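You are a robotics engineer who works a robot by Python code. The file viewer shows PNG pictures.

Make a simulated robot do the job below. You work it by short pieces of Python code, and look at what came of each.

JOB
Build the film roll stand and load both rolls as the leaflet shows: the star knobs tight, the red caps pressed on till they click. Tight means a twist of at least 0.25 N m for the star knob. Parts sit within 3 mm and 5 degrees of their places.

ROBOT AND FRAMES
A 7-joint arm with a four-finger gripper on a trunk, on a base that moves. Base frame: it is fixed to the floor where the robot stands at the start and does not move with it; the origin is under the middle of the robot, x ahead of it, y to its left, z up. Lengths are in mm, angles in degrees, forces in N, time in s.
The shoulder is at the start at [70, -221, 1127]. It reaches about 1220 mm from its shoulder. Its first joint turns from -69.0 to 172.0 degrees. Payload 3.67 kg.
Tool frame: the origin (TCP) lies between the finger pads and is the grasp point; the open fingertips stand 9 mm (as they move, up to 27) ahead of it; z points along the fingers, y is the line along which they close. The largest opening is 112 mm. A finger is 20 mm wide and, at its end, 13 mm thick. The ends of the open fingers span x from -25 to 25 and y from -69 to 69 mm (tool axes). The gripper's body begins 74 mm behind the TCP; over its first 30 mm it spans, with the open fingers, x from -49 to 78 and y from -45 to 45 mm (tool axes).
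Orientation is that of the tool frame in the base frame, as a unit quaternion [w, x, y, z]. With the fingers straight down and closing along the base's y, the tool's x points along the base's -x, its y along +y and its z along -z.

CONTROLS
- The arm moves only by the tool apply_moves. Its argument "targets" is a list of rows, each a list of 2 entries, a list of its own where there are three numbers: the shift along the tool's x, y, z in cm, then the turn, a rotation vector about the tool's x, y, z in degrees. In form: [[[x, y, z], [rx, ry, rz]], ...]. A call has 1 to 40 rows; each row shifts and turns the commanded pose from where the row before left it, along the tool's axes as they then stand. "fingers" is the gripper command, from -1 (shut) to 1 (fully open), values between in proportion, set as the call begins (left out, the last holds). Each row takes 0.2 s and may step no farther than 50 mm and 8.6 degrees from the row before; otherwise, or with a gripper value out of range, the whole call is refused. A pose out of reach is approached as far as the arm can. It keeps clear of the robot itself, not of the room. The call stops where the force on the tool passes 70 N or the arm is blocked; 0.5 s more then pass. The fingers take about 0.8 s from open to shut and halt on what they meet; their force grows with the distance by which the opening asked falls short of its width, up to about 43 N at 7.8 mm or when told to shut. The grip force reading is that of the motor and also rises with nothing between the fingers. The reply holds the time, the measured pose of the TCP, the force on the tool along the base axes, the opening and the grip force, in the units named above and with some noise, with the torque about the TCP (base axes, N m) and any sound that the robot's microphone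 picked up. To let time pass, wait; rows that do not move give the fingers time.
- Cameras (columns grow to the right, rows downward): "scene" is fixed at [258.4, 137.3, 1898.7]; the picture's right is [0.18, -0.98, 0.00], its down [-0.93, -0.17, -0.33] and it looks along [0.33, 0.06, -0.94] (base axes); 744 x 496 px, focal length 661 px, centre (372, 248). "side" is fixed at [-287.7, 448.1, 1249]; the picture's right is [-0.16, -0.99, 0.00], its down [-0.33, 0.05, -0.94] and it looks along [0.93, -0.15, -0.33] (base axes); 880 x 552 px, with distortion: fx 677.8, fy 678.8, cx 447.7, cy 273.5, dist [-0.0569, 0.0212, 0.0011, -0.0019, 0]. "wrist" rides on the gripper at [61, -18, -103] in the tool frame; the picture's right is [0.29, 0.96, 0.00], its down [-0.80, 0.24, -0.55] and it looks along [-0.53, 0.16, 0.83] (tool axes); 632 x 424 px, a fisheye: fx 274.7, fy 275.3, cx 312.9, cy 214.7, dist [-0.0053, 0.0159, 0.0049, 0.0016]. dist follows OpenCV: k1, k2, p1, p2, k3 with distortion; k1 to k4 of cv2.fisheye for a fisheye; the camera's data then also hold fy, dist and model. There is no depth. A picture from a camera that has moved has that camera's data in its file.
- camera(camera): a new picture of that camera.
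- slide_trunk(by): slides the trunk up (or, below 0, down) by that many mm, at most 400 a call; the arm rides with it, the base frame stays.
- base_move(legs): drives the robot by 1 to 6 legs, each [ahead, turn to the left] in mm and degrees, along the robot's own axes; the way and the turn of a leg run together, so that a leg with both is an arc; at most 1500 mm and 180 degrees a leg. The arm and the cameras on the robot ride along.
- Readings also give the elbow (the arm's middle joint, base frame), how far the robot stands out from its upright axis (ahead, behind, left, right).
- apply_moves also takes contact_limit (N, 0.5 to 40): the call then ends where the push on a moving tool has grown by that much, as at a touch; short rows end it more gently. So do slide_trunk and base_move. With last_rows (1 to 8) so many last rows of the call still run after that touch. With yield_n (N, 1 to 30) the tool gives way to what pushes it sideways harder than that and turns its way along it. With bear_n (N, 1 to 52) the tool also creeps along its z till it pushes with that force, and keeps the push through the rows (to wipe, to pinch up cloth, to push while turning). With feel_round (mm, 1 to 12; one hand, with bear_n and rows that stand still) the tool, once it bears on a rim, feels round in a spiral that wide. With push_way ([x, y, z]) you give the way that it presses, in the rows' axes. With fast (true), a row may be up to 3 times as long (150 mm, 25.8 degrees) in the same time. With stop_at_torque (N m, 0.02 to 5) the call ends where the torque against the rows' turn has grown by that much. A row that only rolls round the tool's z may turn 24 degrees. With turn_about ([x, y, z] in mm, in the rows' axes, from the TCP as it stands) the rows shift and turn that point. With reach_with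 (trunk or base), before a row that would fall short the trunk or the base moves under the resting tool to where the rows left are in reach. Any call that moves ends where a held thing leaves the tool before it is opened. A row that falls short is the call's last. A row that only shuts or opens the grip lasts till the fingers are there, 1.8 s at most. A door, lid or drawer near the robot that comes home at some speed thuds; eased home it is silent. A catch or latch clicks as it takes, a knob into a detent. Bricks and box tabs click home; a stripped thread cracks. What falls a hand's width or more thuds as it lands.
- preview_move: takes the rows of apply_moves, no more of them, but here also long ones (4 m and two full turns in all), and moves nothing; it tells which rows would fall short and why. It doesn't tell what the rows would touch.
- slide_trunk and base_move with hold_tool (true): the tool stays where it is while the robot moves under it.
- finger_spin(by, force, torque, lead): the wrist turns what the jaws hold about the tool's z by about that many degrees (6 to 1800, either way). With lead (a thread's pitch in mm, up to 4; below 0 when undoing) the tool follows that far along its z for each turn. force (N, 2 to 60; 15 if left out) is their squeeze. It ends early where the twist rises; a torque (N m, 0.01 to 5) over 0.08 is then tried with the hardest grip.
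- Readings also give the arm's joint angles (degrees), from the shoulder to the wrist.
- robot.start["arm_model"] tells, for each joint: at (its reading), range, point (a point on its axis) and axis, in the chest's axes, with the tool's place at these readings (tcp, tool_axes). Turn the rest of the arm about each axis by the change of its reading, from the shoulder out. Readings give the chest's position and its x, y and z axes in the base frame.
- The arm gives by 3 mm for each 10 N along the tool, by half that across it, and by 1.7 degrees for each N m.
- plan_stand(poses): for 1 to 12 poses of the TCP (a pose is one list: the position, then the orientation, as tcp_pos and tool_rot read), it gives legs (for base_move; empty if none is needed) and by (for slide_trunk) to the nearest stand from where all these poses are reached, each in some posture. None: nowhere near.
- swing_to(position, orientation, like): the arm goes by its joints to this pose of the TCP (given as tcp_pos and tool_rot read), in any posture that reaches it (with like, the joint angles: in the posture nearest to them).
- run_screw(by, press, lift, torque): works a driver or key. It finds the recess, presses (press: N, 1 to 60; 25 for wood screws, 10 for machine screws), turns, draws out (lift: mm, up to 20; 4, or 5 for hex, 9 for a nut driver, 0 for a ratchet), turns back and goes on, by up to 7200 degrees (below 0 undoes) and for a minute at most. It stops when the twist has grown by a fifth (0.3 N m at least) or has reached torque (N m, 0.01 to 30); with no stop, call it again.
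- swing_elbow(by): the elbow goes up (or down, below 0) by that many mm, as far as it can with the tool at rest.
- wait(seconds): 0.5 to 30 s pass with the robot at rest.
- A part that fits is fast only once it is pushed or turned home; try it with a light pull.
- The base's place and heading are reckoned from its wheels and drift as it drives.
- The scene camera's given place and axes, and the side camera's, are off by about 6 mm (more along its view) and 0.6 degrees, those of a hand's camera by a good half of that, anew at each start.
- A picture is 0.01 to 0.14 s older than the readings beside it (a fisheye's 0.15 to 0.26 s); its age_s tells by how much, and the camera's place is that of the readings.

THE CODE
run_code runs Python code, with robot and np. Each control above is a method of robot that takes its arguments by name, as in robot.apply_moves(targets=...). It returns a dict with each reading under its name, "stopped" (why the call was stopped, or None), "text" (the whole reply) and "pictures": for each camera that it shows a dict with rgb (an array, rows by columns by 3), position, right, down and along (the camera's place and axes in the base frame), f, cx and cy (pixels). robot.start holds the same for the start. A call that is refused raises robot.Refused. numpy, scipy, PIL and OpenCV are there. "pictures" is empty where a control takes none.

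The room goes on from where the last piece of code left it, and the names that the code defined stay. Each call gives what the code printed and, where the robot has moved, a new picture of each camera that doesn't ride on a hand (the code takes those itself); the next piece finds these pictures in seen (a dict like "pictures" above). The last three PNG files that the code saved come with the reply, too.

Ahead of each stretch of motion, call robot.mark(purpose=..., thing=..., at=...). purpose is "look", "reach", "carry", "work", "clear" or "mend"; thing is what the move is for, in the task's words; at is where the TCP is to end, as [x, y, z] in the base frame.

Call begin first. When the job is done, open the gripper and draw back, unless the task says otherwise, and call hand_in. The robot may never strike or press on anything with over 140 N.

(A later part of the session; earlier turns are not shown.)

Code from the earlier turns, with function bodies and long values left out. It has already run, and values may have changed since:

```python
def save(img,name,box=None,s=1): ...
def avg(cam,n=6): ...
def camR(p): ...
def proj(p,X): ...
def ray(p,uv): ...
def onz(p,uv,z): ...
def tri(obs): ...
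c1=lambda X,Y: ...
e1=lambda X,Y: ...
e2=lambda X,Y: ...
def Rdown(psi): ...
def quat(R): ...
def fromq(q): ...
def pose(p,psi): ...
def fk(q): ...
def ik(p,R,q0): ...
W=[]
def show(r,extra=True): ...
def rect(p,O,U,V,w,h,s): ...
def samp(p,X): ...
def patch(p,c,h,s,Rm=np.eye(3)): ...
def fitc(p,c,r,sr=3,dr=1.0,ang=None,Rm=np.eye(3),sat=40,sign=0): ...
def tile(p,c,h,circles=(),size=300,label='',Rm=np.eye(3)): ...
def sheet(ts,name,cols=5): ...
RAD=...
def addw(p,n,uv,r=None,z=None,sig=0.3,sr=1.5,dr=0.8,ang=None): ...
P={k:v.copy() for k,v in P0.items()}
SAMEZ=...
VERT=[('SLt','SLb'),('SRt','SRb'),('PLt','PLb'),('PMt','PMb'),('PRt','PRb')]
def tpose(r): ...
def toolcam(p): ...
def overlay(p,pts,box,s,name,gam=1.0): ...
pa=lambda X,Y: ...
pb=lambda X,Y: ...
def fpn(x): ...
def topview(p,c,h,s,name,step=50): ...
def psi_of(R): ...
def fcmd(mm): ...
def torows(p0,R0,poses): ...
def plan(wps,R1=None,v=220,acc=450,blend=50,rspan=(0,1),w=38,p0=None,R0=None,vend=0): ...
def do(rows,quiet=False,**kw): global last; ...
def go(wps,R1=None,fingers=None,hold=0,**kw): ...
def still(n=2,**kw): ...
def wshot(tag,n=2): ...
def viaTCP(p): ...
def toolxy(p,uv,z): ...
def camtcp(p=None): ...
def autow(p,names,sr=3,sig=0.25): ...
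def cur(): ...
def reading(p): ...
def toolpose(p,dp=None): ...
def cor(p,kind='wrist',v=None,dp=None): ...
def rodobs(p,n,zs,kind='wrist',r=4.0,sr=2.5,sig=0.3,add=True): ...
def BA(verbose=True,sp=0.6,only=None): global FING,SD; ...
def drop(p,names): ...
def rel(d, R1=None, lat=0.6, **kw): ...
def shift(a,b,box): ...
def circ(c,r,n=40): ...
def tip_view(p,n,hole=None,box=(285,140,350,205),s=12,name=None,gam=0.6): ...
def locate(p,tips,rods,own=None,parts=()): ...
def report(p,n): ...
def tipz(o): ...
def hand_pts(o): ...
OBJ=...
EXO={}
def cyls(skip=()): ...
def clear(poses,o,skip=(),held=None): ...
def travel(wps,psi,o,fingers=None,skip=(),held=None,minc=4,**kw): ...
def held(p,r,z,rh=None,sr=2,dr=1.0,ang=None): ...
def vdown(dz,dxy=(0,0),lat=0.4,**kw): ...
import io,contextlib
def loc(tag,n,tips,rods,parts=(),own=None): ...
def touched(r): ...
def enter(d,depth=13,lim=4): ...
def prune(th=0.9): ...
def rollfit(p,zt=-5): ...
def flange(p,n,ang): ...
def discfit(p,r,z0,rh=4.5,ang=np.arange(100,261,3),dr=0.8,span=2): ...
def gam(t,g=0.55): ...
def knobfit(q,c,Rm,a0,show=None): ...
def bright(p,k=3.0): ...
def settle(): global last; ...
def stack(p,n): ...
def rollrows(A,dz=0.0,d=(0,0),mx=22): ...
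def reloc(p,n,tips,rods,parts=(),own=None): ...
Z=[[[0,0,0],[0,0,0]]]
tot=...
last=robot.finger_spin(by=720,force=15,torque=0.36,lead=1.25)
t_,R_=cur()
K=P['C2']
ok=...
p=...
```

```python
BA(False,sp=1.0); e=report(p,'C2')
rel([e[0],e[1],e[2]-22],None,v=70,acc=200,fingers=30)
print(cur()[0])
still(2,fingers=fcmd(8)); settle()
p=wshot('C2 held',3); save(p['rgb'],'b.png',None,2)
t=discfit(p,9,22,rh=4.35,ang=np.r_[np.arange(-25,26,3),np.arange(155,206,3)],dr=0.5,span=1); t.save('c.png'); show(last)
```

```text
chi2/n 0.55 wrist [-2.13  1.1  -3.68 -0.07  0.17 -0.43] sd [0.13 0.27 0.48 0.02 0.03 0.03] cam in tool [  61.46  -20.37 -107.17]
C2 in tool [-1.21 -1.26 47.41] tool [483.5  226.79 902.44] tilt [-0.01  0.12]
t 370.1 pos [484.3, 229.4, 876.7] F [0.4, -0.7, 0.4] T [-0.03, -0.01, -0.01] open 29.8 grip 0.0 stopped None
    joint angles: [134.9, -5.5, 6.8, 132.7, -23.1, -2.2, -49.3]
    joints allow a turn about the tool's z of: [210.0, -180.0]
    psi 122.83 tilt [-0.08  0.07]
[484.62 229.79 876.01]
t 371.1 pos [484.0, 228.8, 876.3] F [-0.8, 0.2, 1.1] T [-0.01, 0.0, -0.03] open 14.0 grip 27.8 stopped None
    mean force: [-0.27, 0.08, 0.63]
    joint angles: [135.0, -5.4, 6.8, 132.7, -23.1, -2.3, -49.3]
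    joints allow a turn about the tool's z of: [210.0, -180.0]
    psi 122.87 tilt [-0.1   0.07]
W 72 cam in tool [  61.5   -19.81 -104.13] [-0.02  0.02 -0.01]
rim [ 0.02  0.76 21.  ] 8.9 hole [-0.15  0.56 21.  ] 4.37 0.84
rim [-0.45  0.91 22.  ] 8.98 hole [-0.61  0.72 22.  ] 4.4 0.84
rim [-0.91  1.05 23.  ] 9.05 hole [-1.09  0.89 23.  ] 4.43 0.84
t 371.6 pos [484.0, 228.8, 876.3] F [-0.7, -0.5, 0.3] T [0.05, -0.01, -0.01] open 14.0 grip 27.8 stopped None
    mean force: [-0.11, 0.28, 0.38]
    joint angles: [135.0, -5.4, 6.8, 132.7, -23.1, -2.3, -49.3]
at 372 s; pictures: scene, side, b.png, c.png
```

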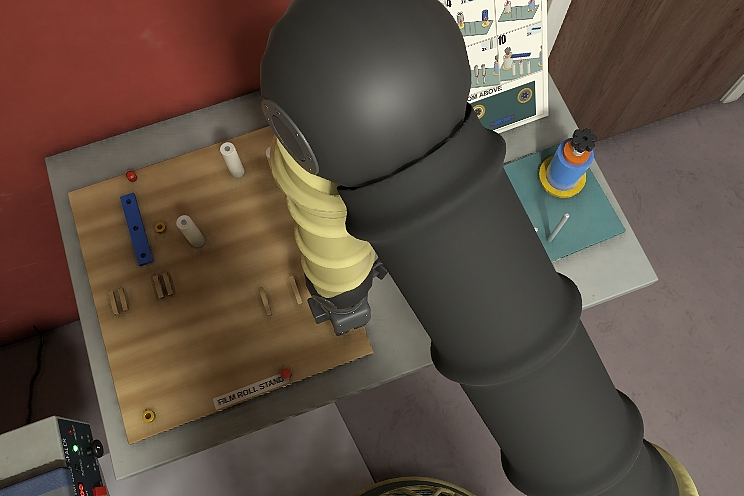

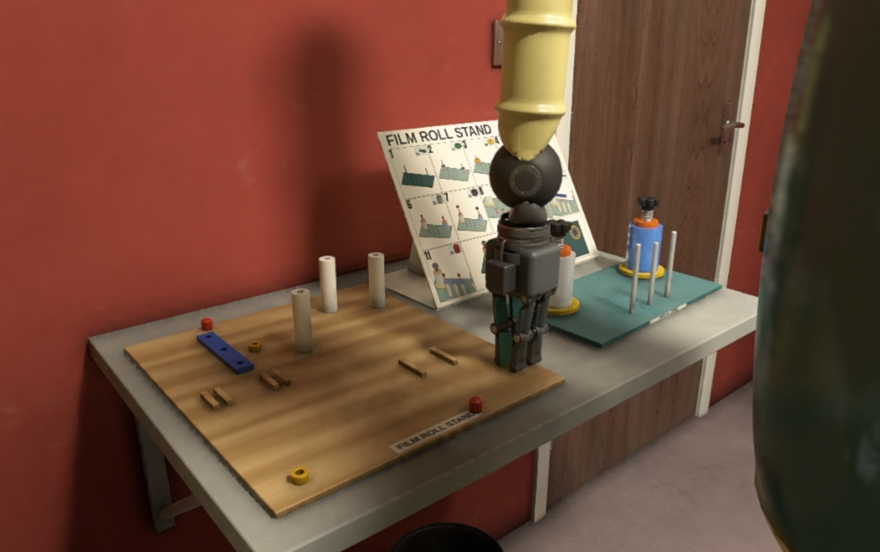

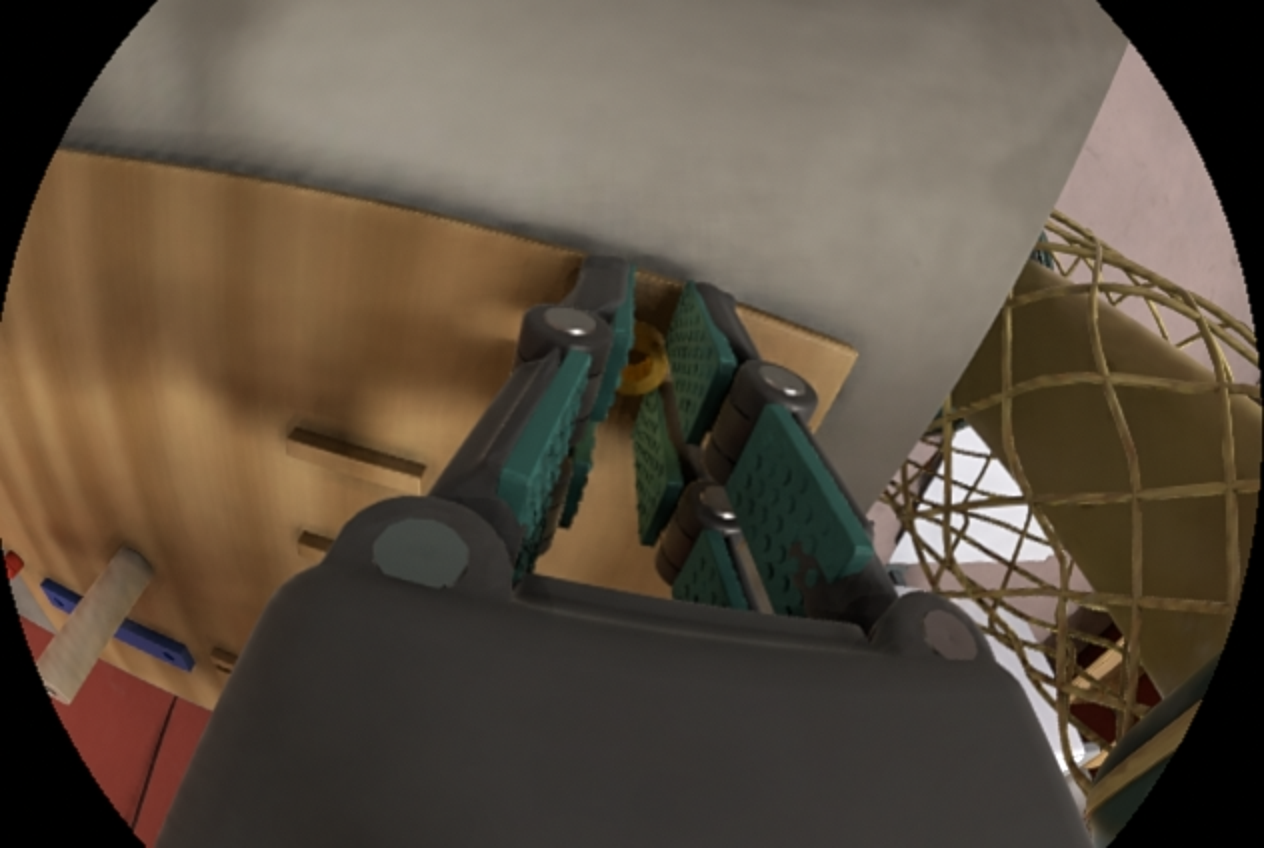

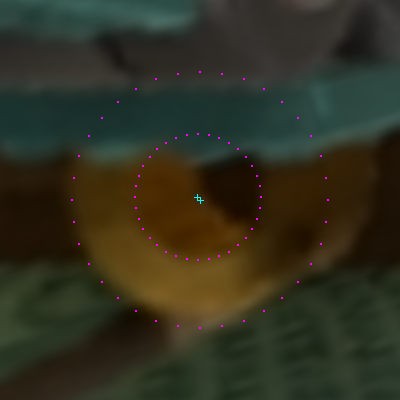

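```python
OBJ.pop('C2'); hk=np.array([-0.15,0.3]); t_,R_=cur(); S=P['PLt']
robot.mark(purpose='carry',thing='first yellow spacer',at=[float(S[0]),float(S[1]),892.0])
psi=123; tgt=np.array([S[0],S[1],1010.])-Rdown(psi).apply([hk[0],hk[1],0])
ok=travel([t_+[0,0,75],[575,70,1045],[tgt[0],tgt[1],1048],tgt],psi,14,held=(9,30),blend=[55,50,22])
if ok:
    settle(); p=wshot('C2 over PL',3)
    overlay(cor(p),np.array([P[n] for n in ['SLt','SRt','PLt','PMt','PRt','PLb','PMb','PRb','bFL','bFR']]),(0,0,632,424),2,'b.png')
```

```text
clear [('PLt', 21.1), ('PMt', 38.5), ('knobL', 61.4), ('rollL', 71.3), ('discL', 75.5)]
t 374.4 pos [621.8, 9.7, 1011.3] F [0.4, 0.5, 0.5] T [0.01, 0.02, -0.05] open 14.0 grip 27.0 stopped None
    joint angles: [159.0, 20.9, -18.1, 136.5, -36.9, -20.4, -70.8]
    joints allow a turn about the tool's z of: [250.0, -130.0]
    psi 122.92 tilt [ 0.02 -0.2 ]
W 73 cam in tool [  60.19  -19.3  -103.35] [ 0.1  -0.04  0.1 ]
at 375 s; pictures: scene, side, b.png
```

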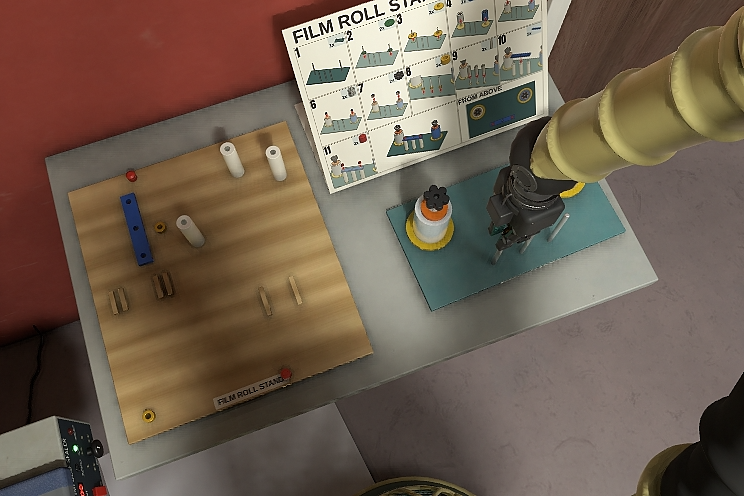

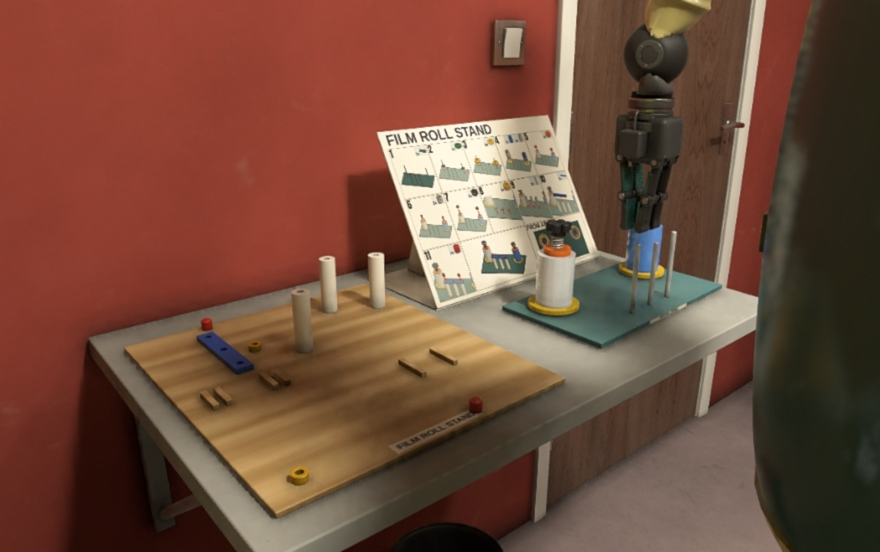

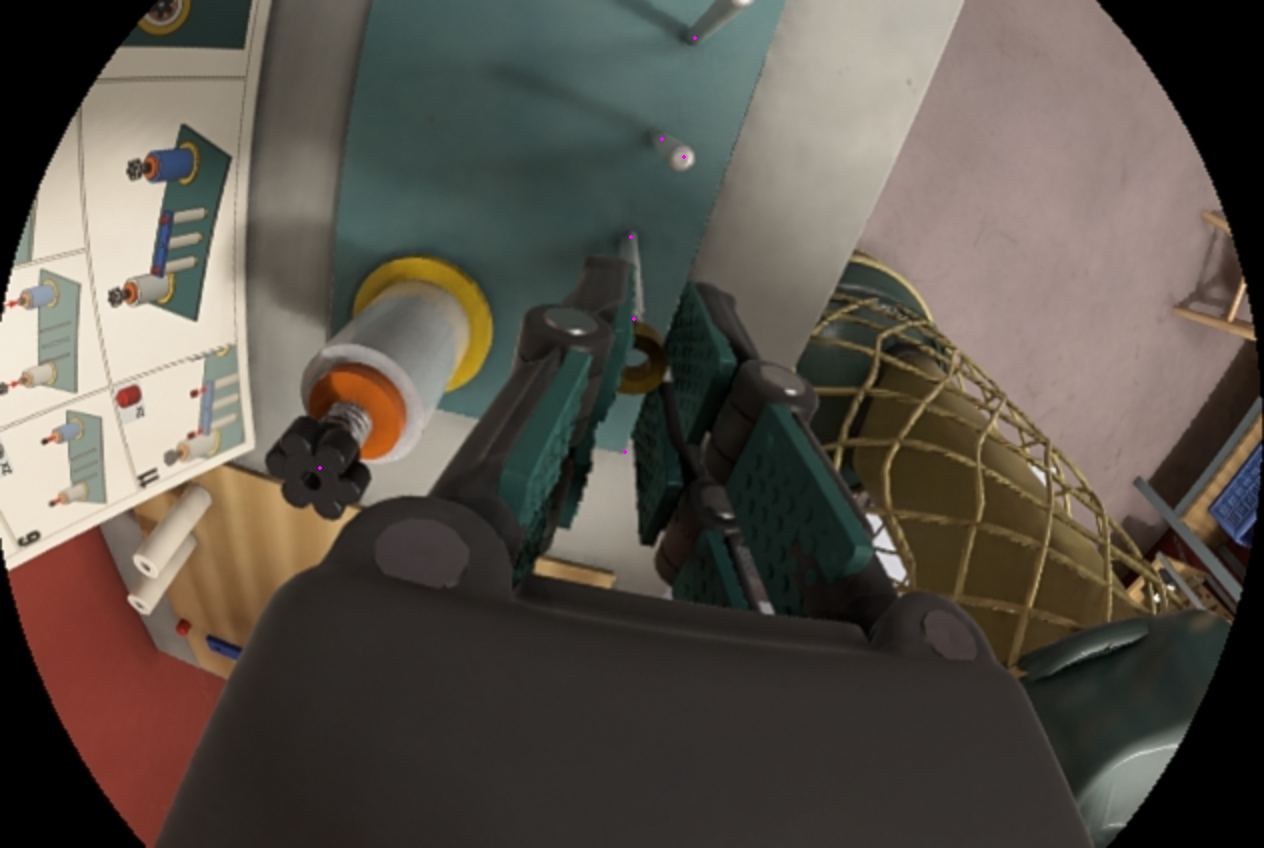

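```python
print(VERT,SAMEZ)
P['KL']=np.array([P['SLt'][0],P['SLt'][1],986.5]); P['KR']=np.array([P['SRt'][0],P['SRt'][1],986.5]); RAD['KL']=RAD['KR']=4.3
def tipobs(p,n,sig=0.25):
    q=cor(p); c,rr,sc=fitc(q,P[n]-[0,0,0.3],4.0,sr=2.5,dr=0.2); addw(p,n,proj(q,c+[0,0,0.3])[0],sig=sig)
    return tile(q,c,14,[(c,rr)],250,f'{n} r={rr:.2f} sc={sc:.2f}')
def knobobs(p,n,sig=0.4):
    q=bright(cor(p),2); c,rr,sc=fitc(q,P[n],4.3,sr=2.5,dr=0.2); addw(p,n,proj(q,c)[0],sig=sig)
    return gam(tile(q,c,22,[(c,rr)],250,f'{n} r={rr:.2f} sc={sc:.2f}'),0.7)
ts=[tipobs(p,'PMt'),knobobs(p,'KL')]+autow(p,['T3'])
ts.append(knobobs(W[63],'KL')); ts.append(knobobs(W[64],'KL')); ts.append(knobobs(W[70],'KR'))
ts.append(discfit(p,9,21.3,rh=4.35,ang=np.r_[np.arange(-35,10,3),np.arange(170,226,3)],dr=0.3,span=1).resize((250,250)))
sheet(ts,'a.png',7)
```

```text
[('SLt', 'SLb'), ('SRt', 'SRb'), ('PLt', 'PLb'), ('PMt', 'PMb'), ('PRt', 'PRb')] [['G1', 'G2'], ['Y1', 'Y2'], ['RB', 'RW'], ['O1', 'O2'], ['T1', 'T2', 'T3'], ['K1', 'K2'], ['C1', 'C2', 'C3'], ['R1', 'R2'], ['B1', 'B2', 'B3'], ['wBL', 'wBR', 'wFR', 'wFL'], ['bBL', 'bFL', 'bFR', 'bBR'], ['SLt', 'SRt'], ['PLt', 'PRt'], ['SLb', 'SRb', 'PLb', 'PMb', 'PRb']]
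rim [ 0.22 -0.52 20.3 ] 8.78 hole [ 0.77  0.16 20.3 ] 4.03 0.88
rim [-0.25 -0.34 21.3 ] 8.84 hole [ 0.3   0.33 21.3 ] 4.05 0.88
rim [-0.73 -0.23 22.3 ] 8.9 hole [-0.18  0.48 22.3 ] 4.1 0.88
at 375 s; pictures: a.png
```

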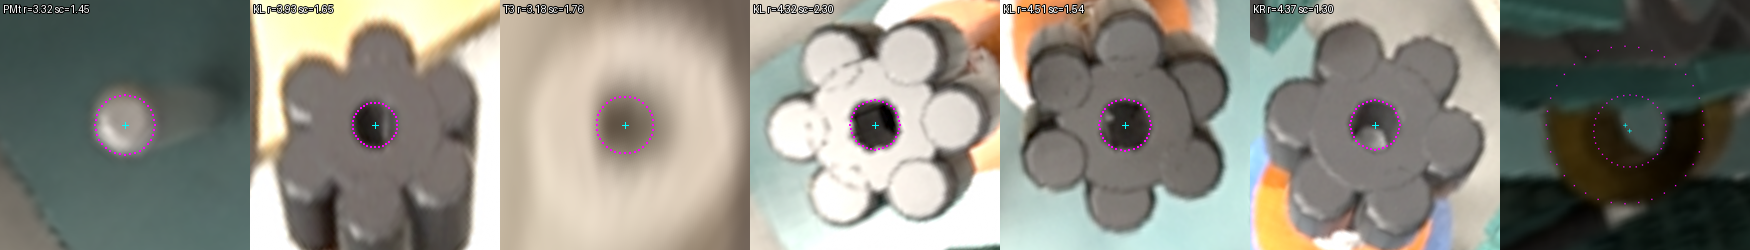

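```python
drop(W[63],['KL']); drop(p,['T3'])
VERT+= [('SLt','KL'),('SRt','KR')]; SAMEZ.append(['KL','KR'])
with contextlib.redirect_stdout(io.StringIO()): ts=locate(W[70],['PLt','PMt','PRt'],[('PLt',875,925,3),('PMt',870,900,2),('PRt',870,900,2)]); prune()
BA(True,sp=1.0,only=3); e=report(p,'PLt'); print(P['KL'],P['KR'])
hk=np.array([-0.2,0.3])
vdown(e[2]-35,e[:2]-hk,v=50,acc=150); settle()
p=wshot('C2 over PL b',3); ts=[tipobs(p,'PMt'),knobobs(p,'KL')]; BA(False,sp=1.0); e=report(p,'PLt'); sheet(ts,'a.png',7)
overlay(cor(p),np.array([P['PLt']-[0,0,z] for z in (0,20,40,60,80,110)]),(280,100,360,220),8,'b.png',0.7);
```

```text
chi2/n 0.54 wrist [-2.13  1.09 -3.67 -0.06  0.17 -0.42] sd [0.13 0.27 0.47 0.02 0.03 0.03] cam in tool [  61.46  -20.37 -107.16]
wrist K1 spun [-0.65 -0.58 -0.01  0.04 -0.02  0.04] [] []
wrist SL released [-1.05  0.32  0.    0.   -0.03  0.05] [] []
wrist SR released [-1.45  0.83  0.    0.01 -0.   -0.01] [] []
PLt in tool [ 0.33  0.27 52.49] tool [ 622.31   10.36 1011.36] tilt [ 0.02 -0.2 ]
[662.46 122.44 987.35] [797.9  -87.19 987.43]
t 376.0 pos [621.0, 9.7, 993.9] F [-0.4, -0.1, -0.3] T [0.02, 0.0, 0.02] open 14.0 grip 27.6 stopped None
    joint angles: [156.3, 20.6, -18.1, 136.4, -37.5, -17.7, -70.2]
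    joints allow a turn about the tool's z of: [270.0, -130.0]
    psi 122.91 tilt [ 0.11 -0.18]
W 74 cam in tool [  61.44  -19.21 -103.55] [-0.06 -0.11  0.08]
chi2/n 0.54 wrist [-2.14  1.09 -3.65 -0.06  0.17 -0.42] sd [0.13 0.27 0.47 0.02 0.03 0.03] cam in tool [  61.45  -20.37 -107.14]
PLt in tool [ 0.76 -0.31 34.94] tool [621.57  10.32 993.79] tilt [ 0.1  -0.18]
at 376 s; pictures: scene, side, a.png, b.png
```

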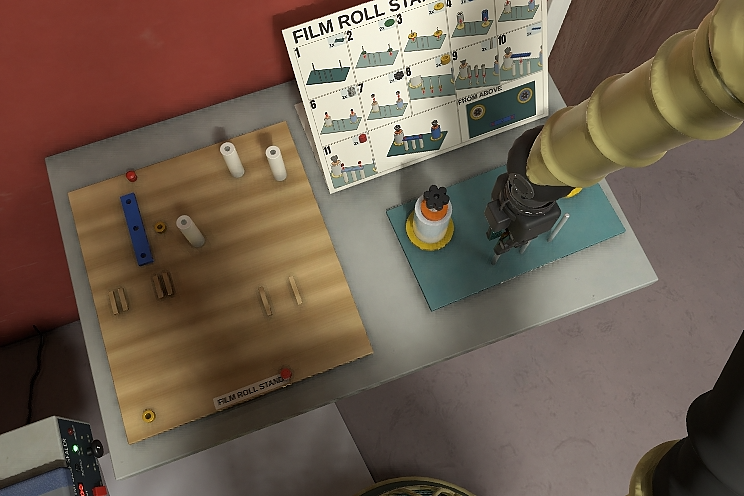

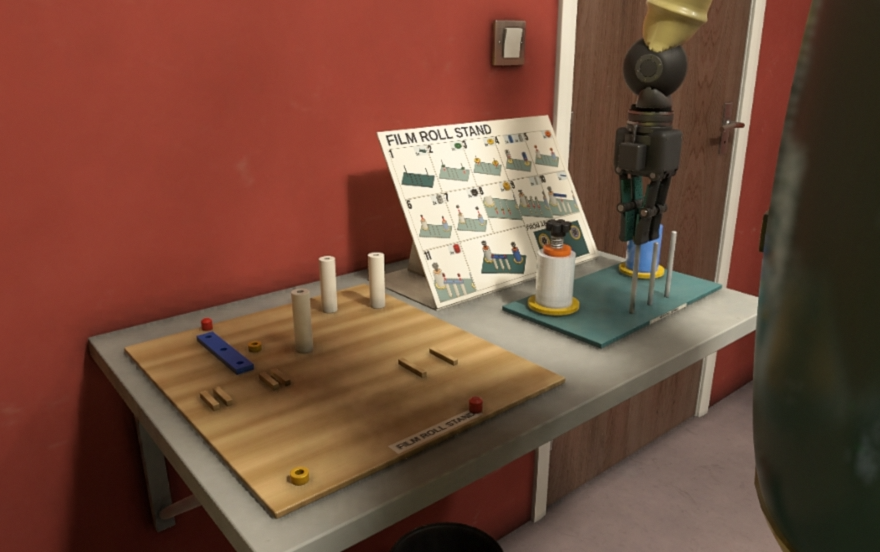

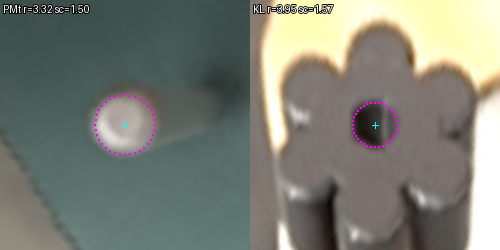

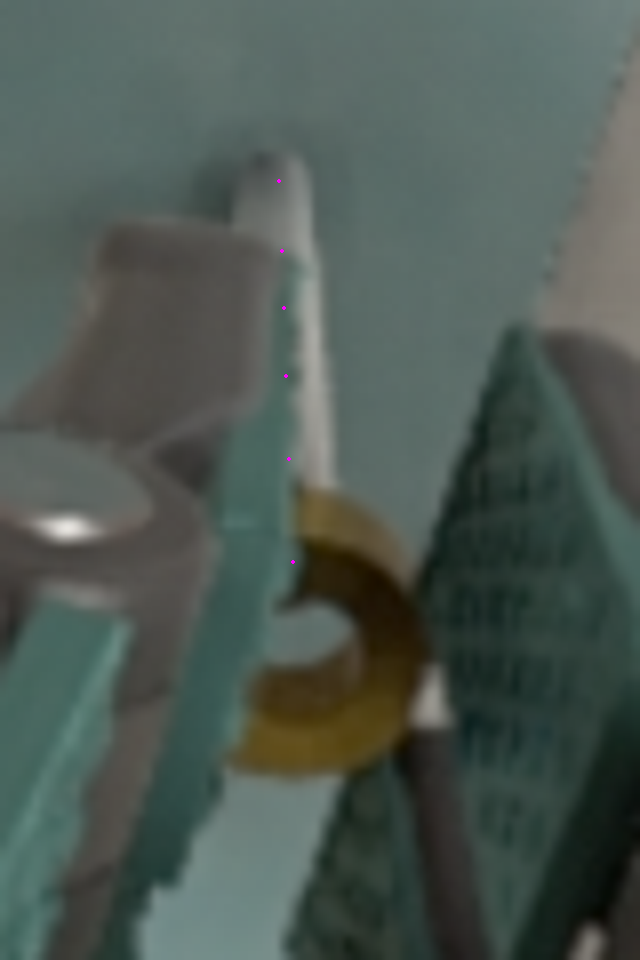

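```python
r=enter(e[:2]-hk,depth=16,lim=4); print(cur()[0])
if not r['stopped']:
    t_,R_=cur(); rows,poses=plan([[t_[0],t_[1],892.5]],None,v=60,acc=200); clear(poses,14,skip=['PLt'])
```

```text
t 378.5 pos [622.6, 9.9, 978.6] F [-1.5, 0.3, -1.8] T [0.06, 0.04, 0.02] open 14.0 grip 26.9 stopped None
    joint angles: [154.0, 20.5, -18.2, 136.2, -37.9, -15.6, -69.8]
    joints allow a turn about the tool's z of: [300.0, -130.0]
    psi 122.88 tilt [-0.02 -0.15]
[623.29   9.98 978.44]
clear [('PMt', 15.3), ('PRt', 23.9), ('knobL', 34.4), ('rollL', 38.0), ('discL', 38.8)]
at 378 s; pictures: scene, side
```

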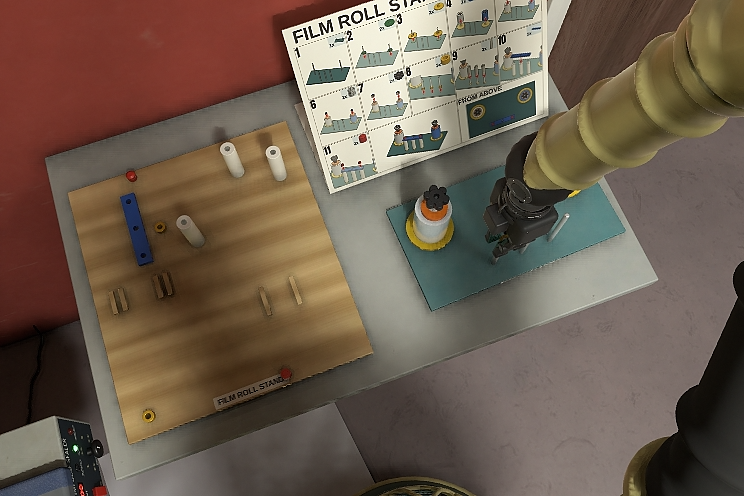

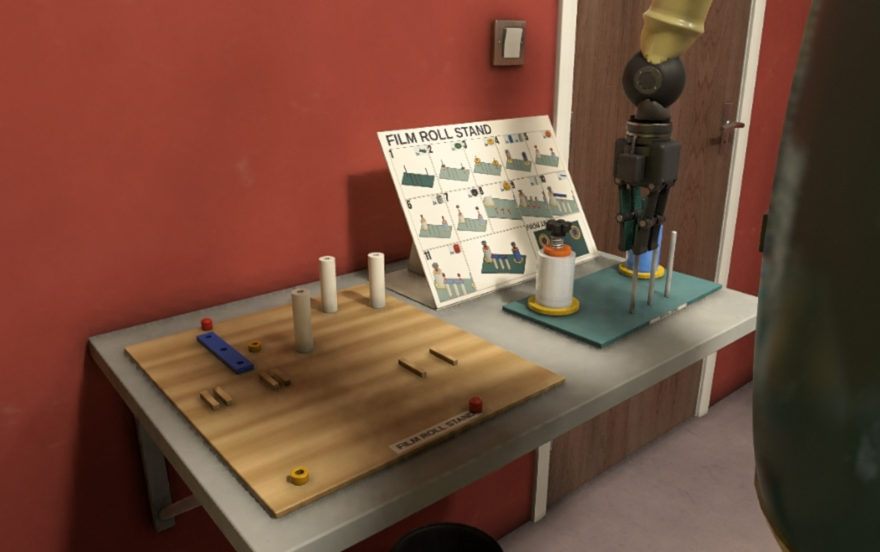

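```python
def slide(z,dxy=(0,0),lim=10):
    t_,R_=cur(); return go([t_+[dxy[0],dxy[1],-8],[t_[0]+dxy[0],t_[1]+dxy[1],z]],None,v=60,acc=200,blend=3,contact_limit=lim)
r=slide(892.5,(-0.4,0)); print(cur()[0])
if not r['stopped']:
    robot.mark(purpose='clear',thing='first yellow spacer',at=[622.,10.,1010.])
    still(1,fingers=fcmd(28)); settle()
    p=wshot('C2 released',3); save(p['rgb'],'b.png',None,2)
    ps=avg('side',6); save(ps['rgb'],'a.png',(600,240,700,330),8)
```

```text
t 382.3 pos [621.6, 8.9, 892.7] F [0.1, 0.0, -0.4] T [-0.05, 0.02, -0.01] open 14.0 grip 27.1 stopped None
    joint angles: [140.4, 18.4, -17.9, 134.2, -39.0, -3.6, -67.5]
    joints allow a turn about the tool's z of: [350.0, -140.0]
    psi 122.88 tilt [ 0.06 -0.23]
[622.8    9.15 891.93]
t 383.1 pos [621.2, 9.2, 893.2] F [-0.1, 0.1, -0.8] T [-0.04, 0.0, -0.01] open 28.0 grip 0.0 stopped None
    mean force: [0.13, 0.29, -0.12]
    joint angles: [140.5, 18.4, -17.9, 134.3, -39.0, -3.6, -67.5]
    joints allow a turn about the tool's z of: [350.0, -140.0]
    psi 122.88 tilt [ 0.06 -0.21]
W 75 cam in tool [  61.88  -20.12 -102.03] [-0.16  0.01  0.01]
at 384 s; pictures: scene, side, b.png, a.png
```

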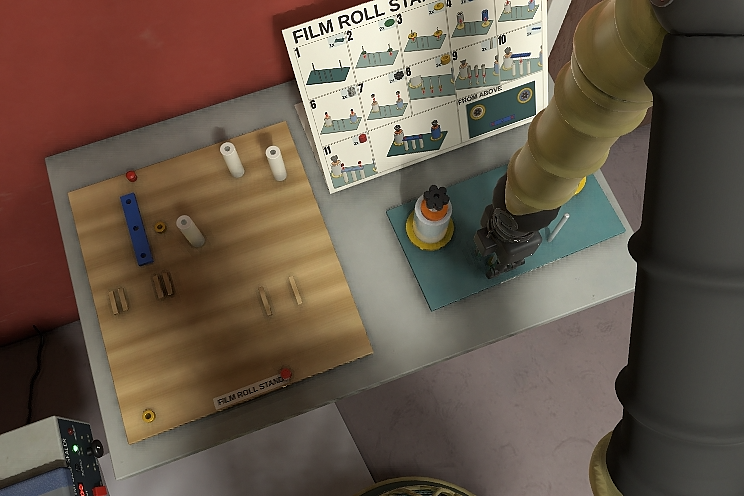

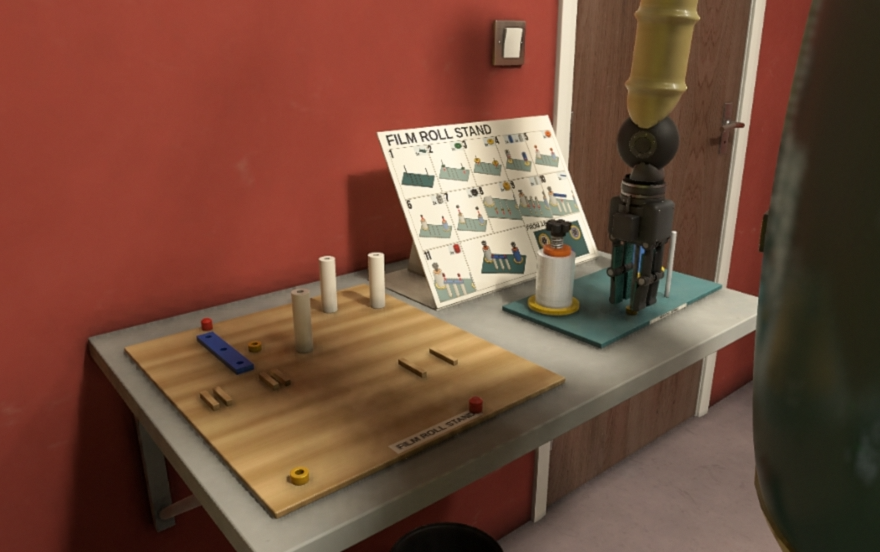

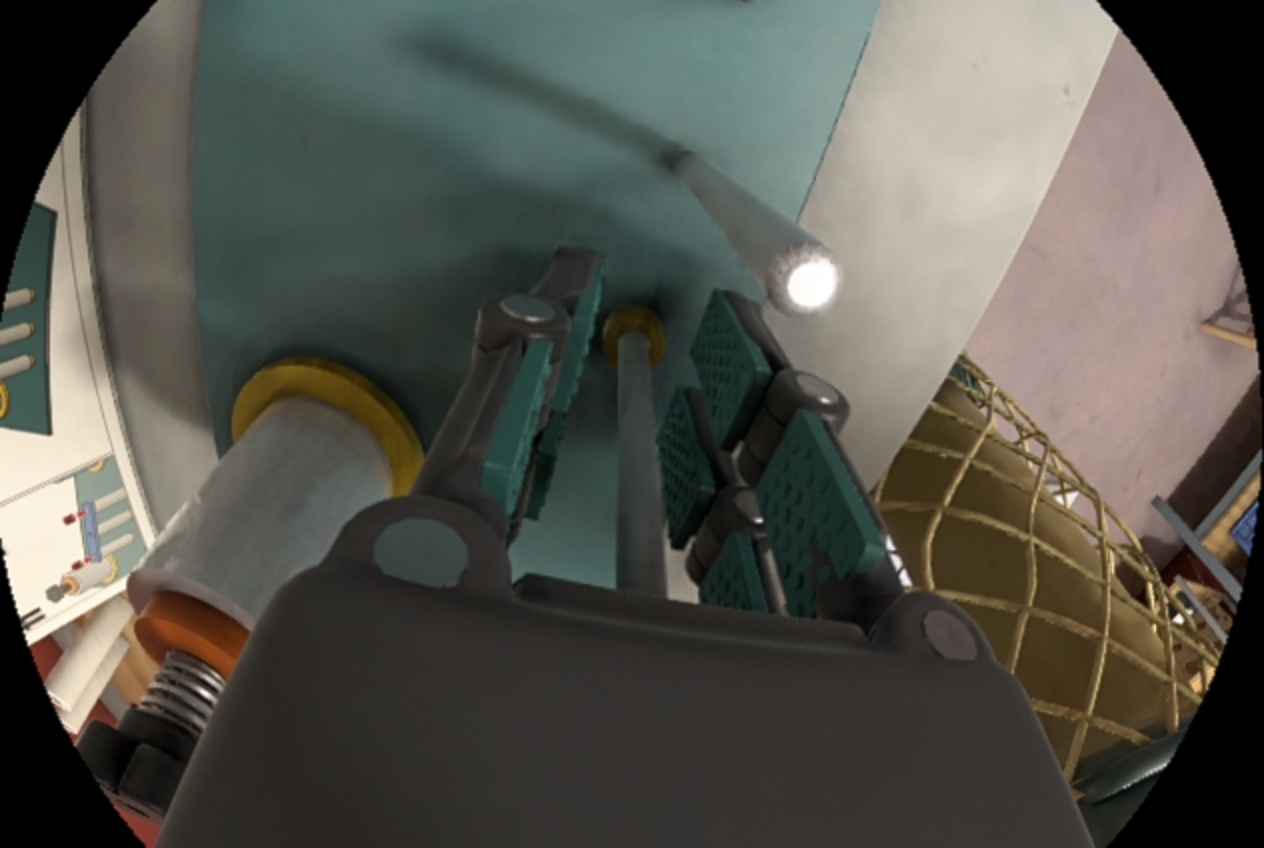

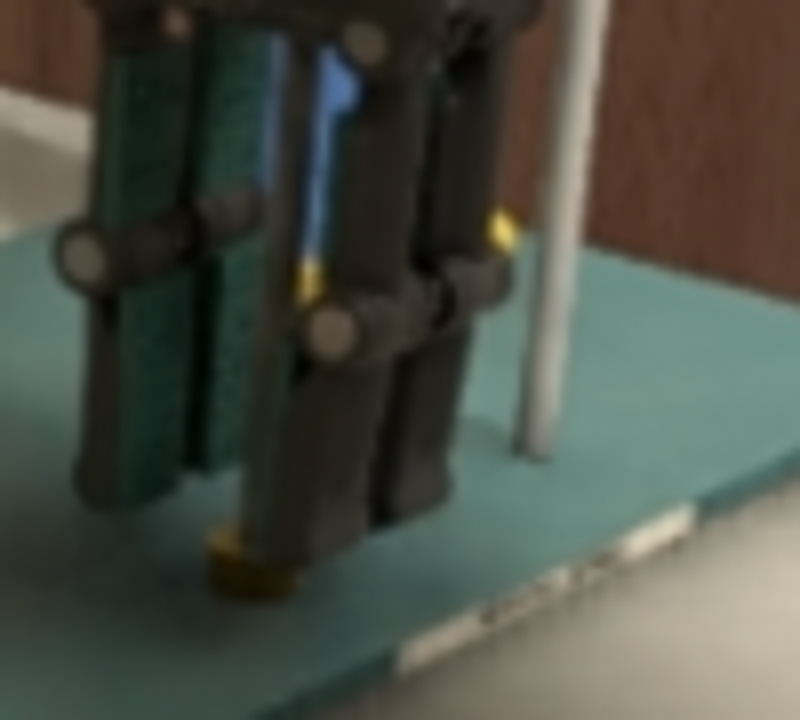

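```python
t_,R_=cur(); K=P['C3']
robot.mark(purpose='reach',thing='second yellow spacer',at=[float(K[0]),float(K[1]),877.0])
ok=travel([t_+[0,0,118],[K[0]+20,K[1]-28,975],[K[0],K[1],K[2]+48]],123,28,skip=['C3'],blend=[45,50])
if ok:
    settle(); p=wshot('C3 hover',3); save(p['rgb'],'b.png',None,2)
    ts=autow(p,['C3']); sheet(ts,'a.png',6); BA(False,sp=1.0); e=report(p,'C3')
```

```text
clear [('PLt', 9.7), ('PMt', 18.1), ('PRt', 26.8), ('knobL', 35.3), ('rollL', 40.6)]
t 390.6 pos [278.8, 498.6, 901.7] F [0.1, -0.5, -0.9] T [-0.01, 0.0, 0.03] open 28.0 grip 0.0 stopped None
    joint angles: [127.0, -12.5, 41.6, 110.0, -53.8, -32.7, 3.4]
    joints allow a turn about the tool's z of: [40.0, -190.0]
    psi 123.3 tilt [ 0.21 -0.09]
W 76 cam in tool [  60.79  -20.46 -102.55] [-0.08  0.07  0.05]
chi2/n 0.53 wrist [-2.16  1.08 -3.69 -0.06  0.16 -0.41] sd [0.13 0.27 0.47 0.02 0.03 0.03] cam in tool [  61.47  -20.4  -107.17]
C3 in tool [ 0.24 -0.94 45.95] tool [280.5  499.82 901.26] tilt [ 0.22 -0.05]
at 391 s; pictures: scene, side, b.png, a.png
```

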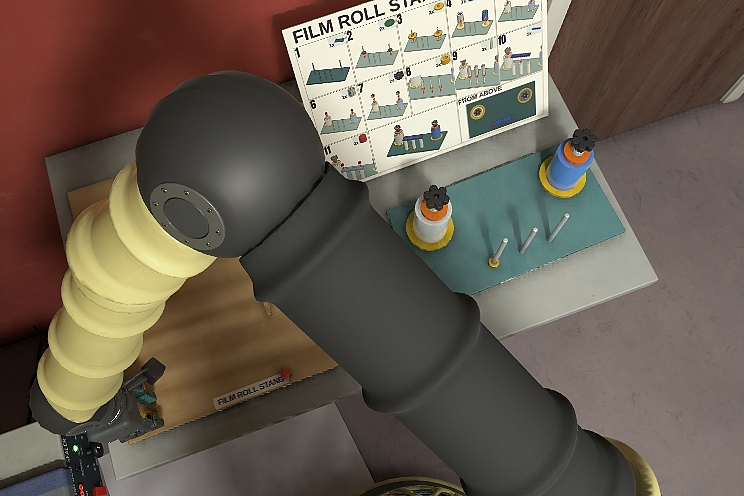

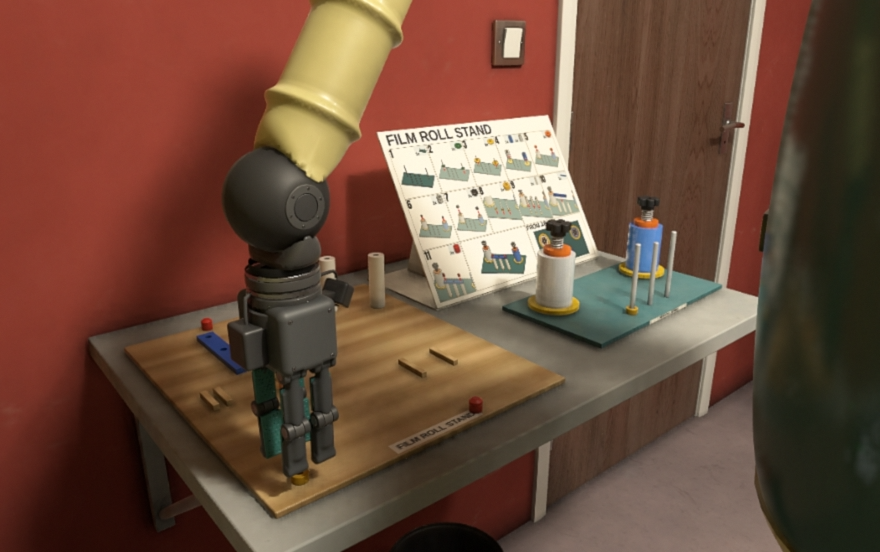

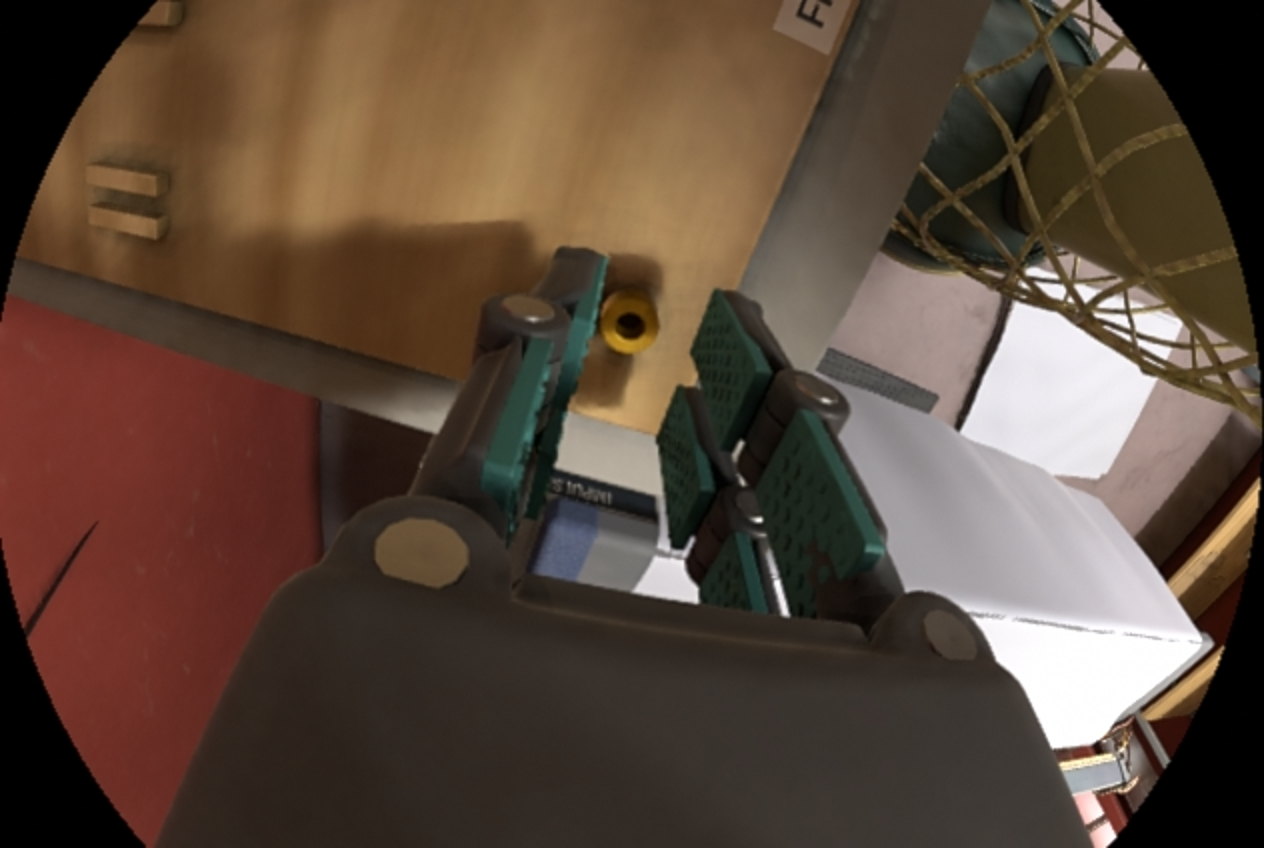

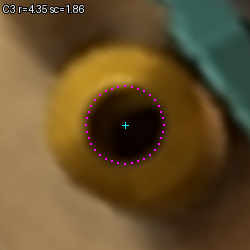

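```python
rel([e[0],e[1],e[2]-21.8],None,v=70,acc=200); print(cur()[0])
still(2,fingers=fcmd(8)); settle()
p=wshot('C3 held',3); ANG=np.r_[np.arange(-30,11,3),np.arange(170,236,3)]
t1=discfit(p,9,855.1-cur()[0][2] and cur()[0][2]-855.1,rh=4.35,ang=ANG,dr=0.3,span=0.7); show(last); ztop=cur()[0][2]-855.1
if 12<last['opening']<17:
    OBJ.pop('C3'); hk=np.array([-0.15,0.3]); t_,R_=cur(); S=P['PMt']
    robot.mark(purpose='carry',thing='second yellow spacer',at=[float(S[0]),float(S[1]),892.0])
    psi=123; tgt=np.array([S[0],S[1],1003.])-Rdown(psi).apply([hk[0],hk[1],0])
    ok=travel([t_+[0,0,80],[560,90,1040],[tgt[0],tgt[1],1042],tgt],psi,14,held=(9,30),blend=[60,80,22])
    if ok:
        settle(); p=wshot('C3 over PM',3)
        overlay(cor(p),np.array([P[n] for n in ['KL','KR','PLt','PMt','PRt','PLb','PMb','PRb','bFL','bFR']]),(0,0,632,424),2,'b.png')
        ts=[tipobs(p,'PRt'),knobobs(p,'KL'),gam(t1,0.6).resize((250,250)),gam(discfit(p,9,ztop,rh=4.35,ang=ANG,dr=0.3,span=0.7),0.6).resize((250,250))]; sheet(ts,'a.png',6)
```

```text
t 392.2 pos [280.4, 499.9, 878.3] F [-1.2, -0.3, -0.2] T [0.02, 0.0, 0.01] open 28.0 grip 0.2 stopped None
    joint angles: [125.3, -13.7, 40.1, 109.5, -55.4, -31.0, 4.7]
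    joints allow a turn about the tool's z of: [30.0, -190.0]
    psi 123.36 tilt [ 0.23 -0.05]
[280.92 499.21 878.44]
t 393.2 pos [280.6, 500.0, 878.2] F [0.5, -0.6, 1.0] T [-0.01, 0.0, 0.01] open 14.0 grip 25.4 stopped None
    mean force: [0.12, 0.23, 0.14]
    joint angles: [125.3, -13.7, 40.1, 109.5, -55.4, -31.0, 4.6]
    joints allow a turn about the tool's z of: [30.0, -190.0]
    psi 123.36 tilt [ 0.22 -0.05]
W 77 cam in tool [  62.81  -18.06 -103.65] [-0.09  0.09  0.16]
rim [-0.48  0.41 22.51] 8.82 hole [-0.57  0.57 22.51] 4.19 1.25
rim [-0.81  0.51 23.21] 8.89 hole [-0.91  0.68 23.21] 4.2 1.25
rim [-1.16  0.63 23.91] 8.92 hole [-1.25  0.8  23.91] 4.22 1.25
t 393.7 pos [280.7, 500.0, 878.2] F [0.0, -0.9, 0.8] T [0.01, 0.02, 0.0] open 14.0 grip 25.3 stopped None
    mean force: [-0.48, 0.43, 0.76]
    joint angles: [125.3, -13.7, 40.1, 109.5, -55.4, -31.0, 4.6]
clear [('PMt', 21.6), ('PRt', 28.1), ('PLt', 28.3), ('knobL', 65.4), ('SLt', 83.3)]
t 398.9 pos [650.0, -34.8, 1002.6] F [-0.7, 0.4, 0.2] T [0.02, -0.02, 0.02] open 14.0 grip 24.8 stopped None
    joint angles: [164.5, 34.8, -20.4, 134.3, -58.7, -29.8, -58.0]
    joints allow a turn about the tool's z of: [350.0, -120.0]
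    psi 123.03 tilt [-0.17 -0.15]
W 78 cam in tool [  60.85  -18.44 -102.57] [-0.06 -0.04  0.01]
rim [-0.41  0.13 22.51] 8.9 hole [-0.44  0.73 22.51] 4.42 0.85
rim [-0.74  0.23 23.21] 8.95 hole [-0.77  0.83 23.21] 4.44 0.85
rim [-1.1   0.33 23.91] 8.99 hole [-1.11  0.97 23.91] 4.47 0.85
at 399 s; pictures: scene, side, b.png, a.png
```

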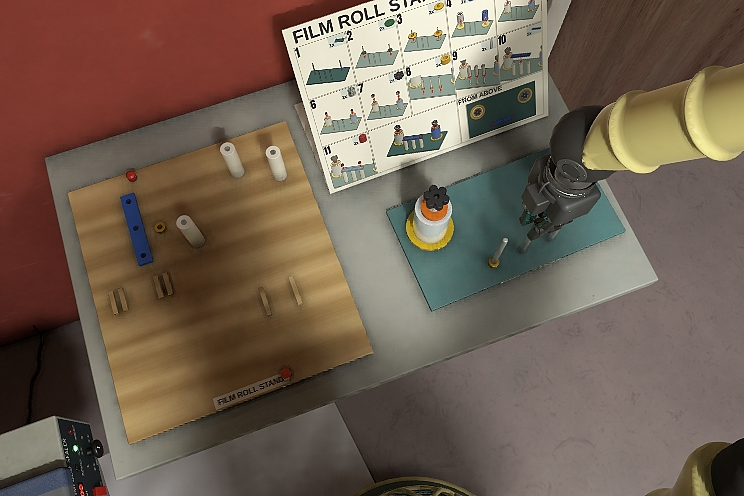

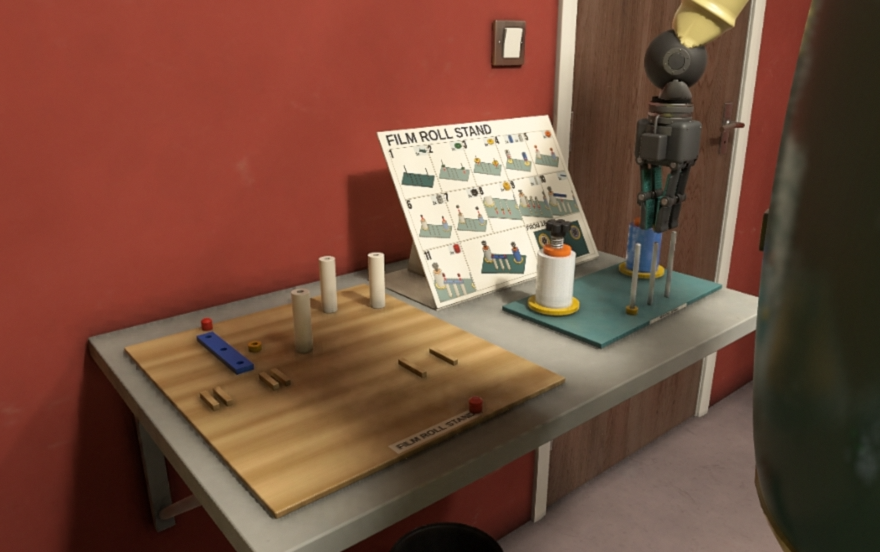

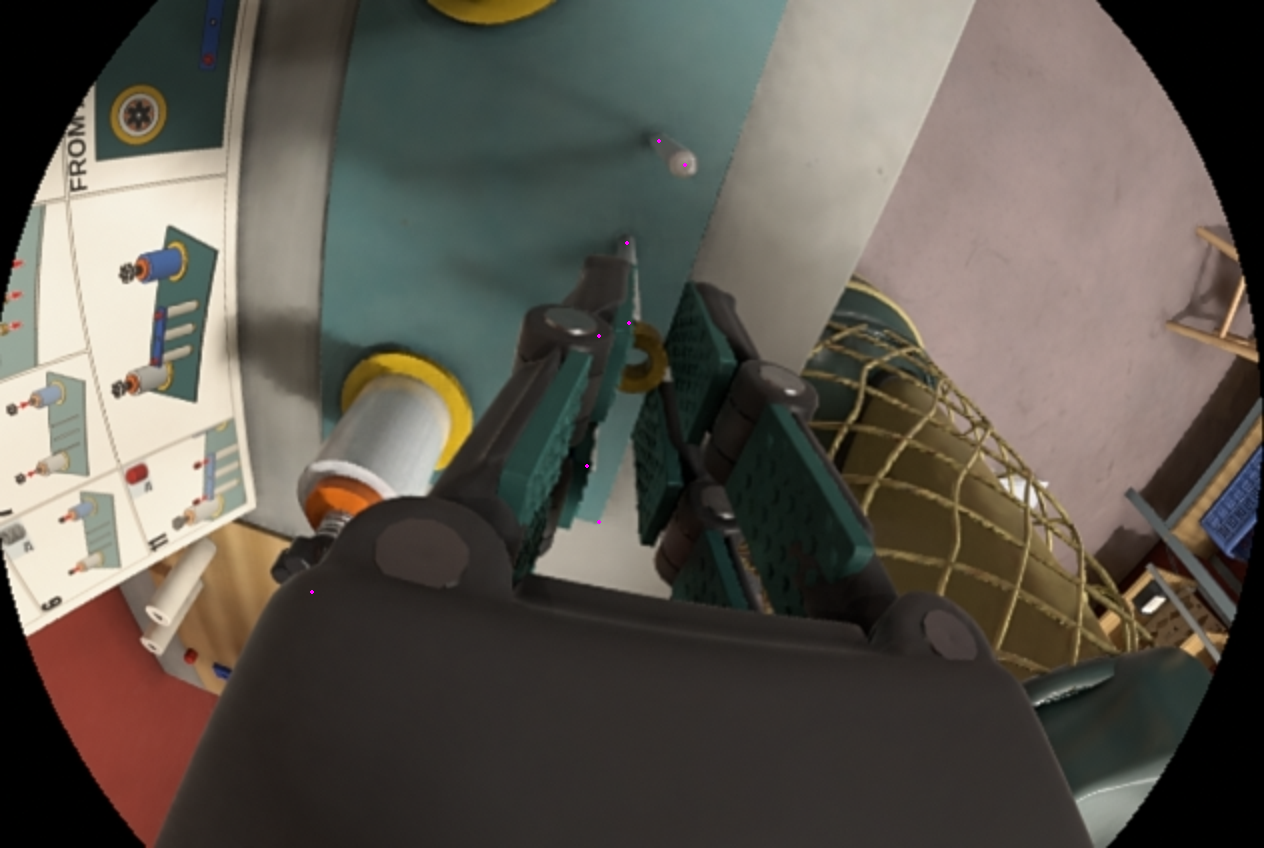

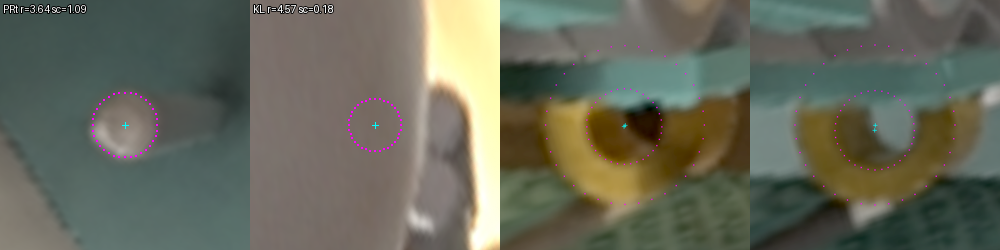

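```python
drop(p,['KL']); BA(False,sp=1.0); e=report(p,'PMt'); hk=np.array([-0.3,0.1])
vdown(e[2]-36,e[:2]-hk,v=50,acc=150); settle()
p=wshot('C3 over PM b',3); ts=[tipobs(p,'PRt')]; BA(False,sp=1.0); e=report(p,'PMt'); sheet(ts,'a.png',7)
if np.linalg.norm(e[:2]-hk)<1.6:
    r=enter(e[:2]-hk,depth=17,lim=4); print(cur()[0])
```

```text
chi2/n 0.53 wrist [-2.15  1.09 -3.67 -0.06  0.16 -0.41] sd [0.13 0.27 0.46 0.02 0.03 0.03] cam in tool [  61.46  -20.39 -107.16]
PMt in tool [-0.63 -1.32 50.91] tool [ 649.76  -34.81 1002.26] tilt [-0.18 -0.15]
t 400.2 pos [650.5, -33.9, 988.3] F [-0.1, -0.7, 0.0] T [0.0, 0.03, 0.01] open 14.0 grip 24.8 stopped None
    joint angles: [162.1, 34.5, -20.2, 134.0, -59.8, -27.7, -57.0]
    joints allow a turn about the tool's z of: [350.0, -120.0]
    psi 122.98 tilt [-0.12 -0.13]
W 79 cam in tool [  61.04  -18.19 -103.17] [-0.18 -0.07 -0.09]
chi2/n 0.53 wrist [-2.15  1.09 -3.67 -0.06  0.16 -0.41] sd [0.13 0.27 0.46 0.02 0.03 0.03] cam in tool [  61.46  -20.39 -107.16]
PMt in tool [-0.37  0.16 36.84] tool [650.77 -33.83 988.17] tilt [-0.11 -0.13]
t 402.7 pos [652.2, -33.5, 970.3] F [-0.6, 0.4, -0.3] T [-0.02, -0.03, 0.02] open 14.0 grip 25.0 stopped None
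    joint angles: [159.1, 34.0, -20.3, 133.9, -61.3, -24.9, -55.6]
    joints allow a turn about the tool's z of: [350.0, -130.0]
    psi 123.02 tilt [-0.11 -0.13]
[651.28 -33.99 970.11]
at 403 s; pictures: scene, side, a.png
```

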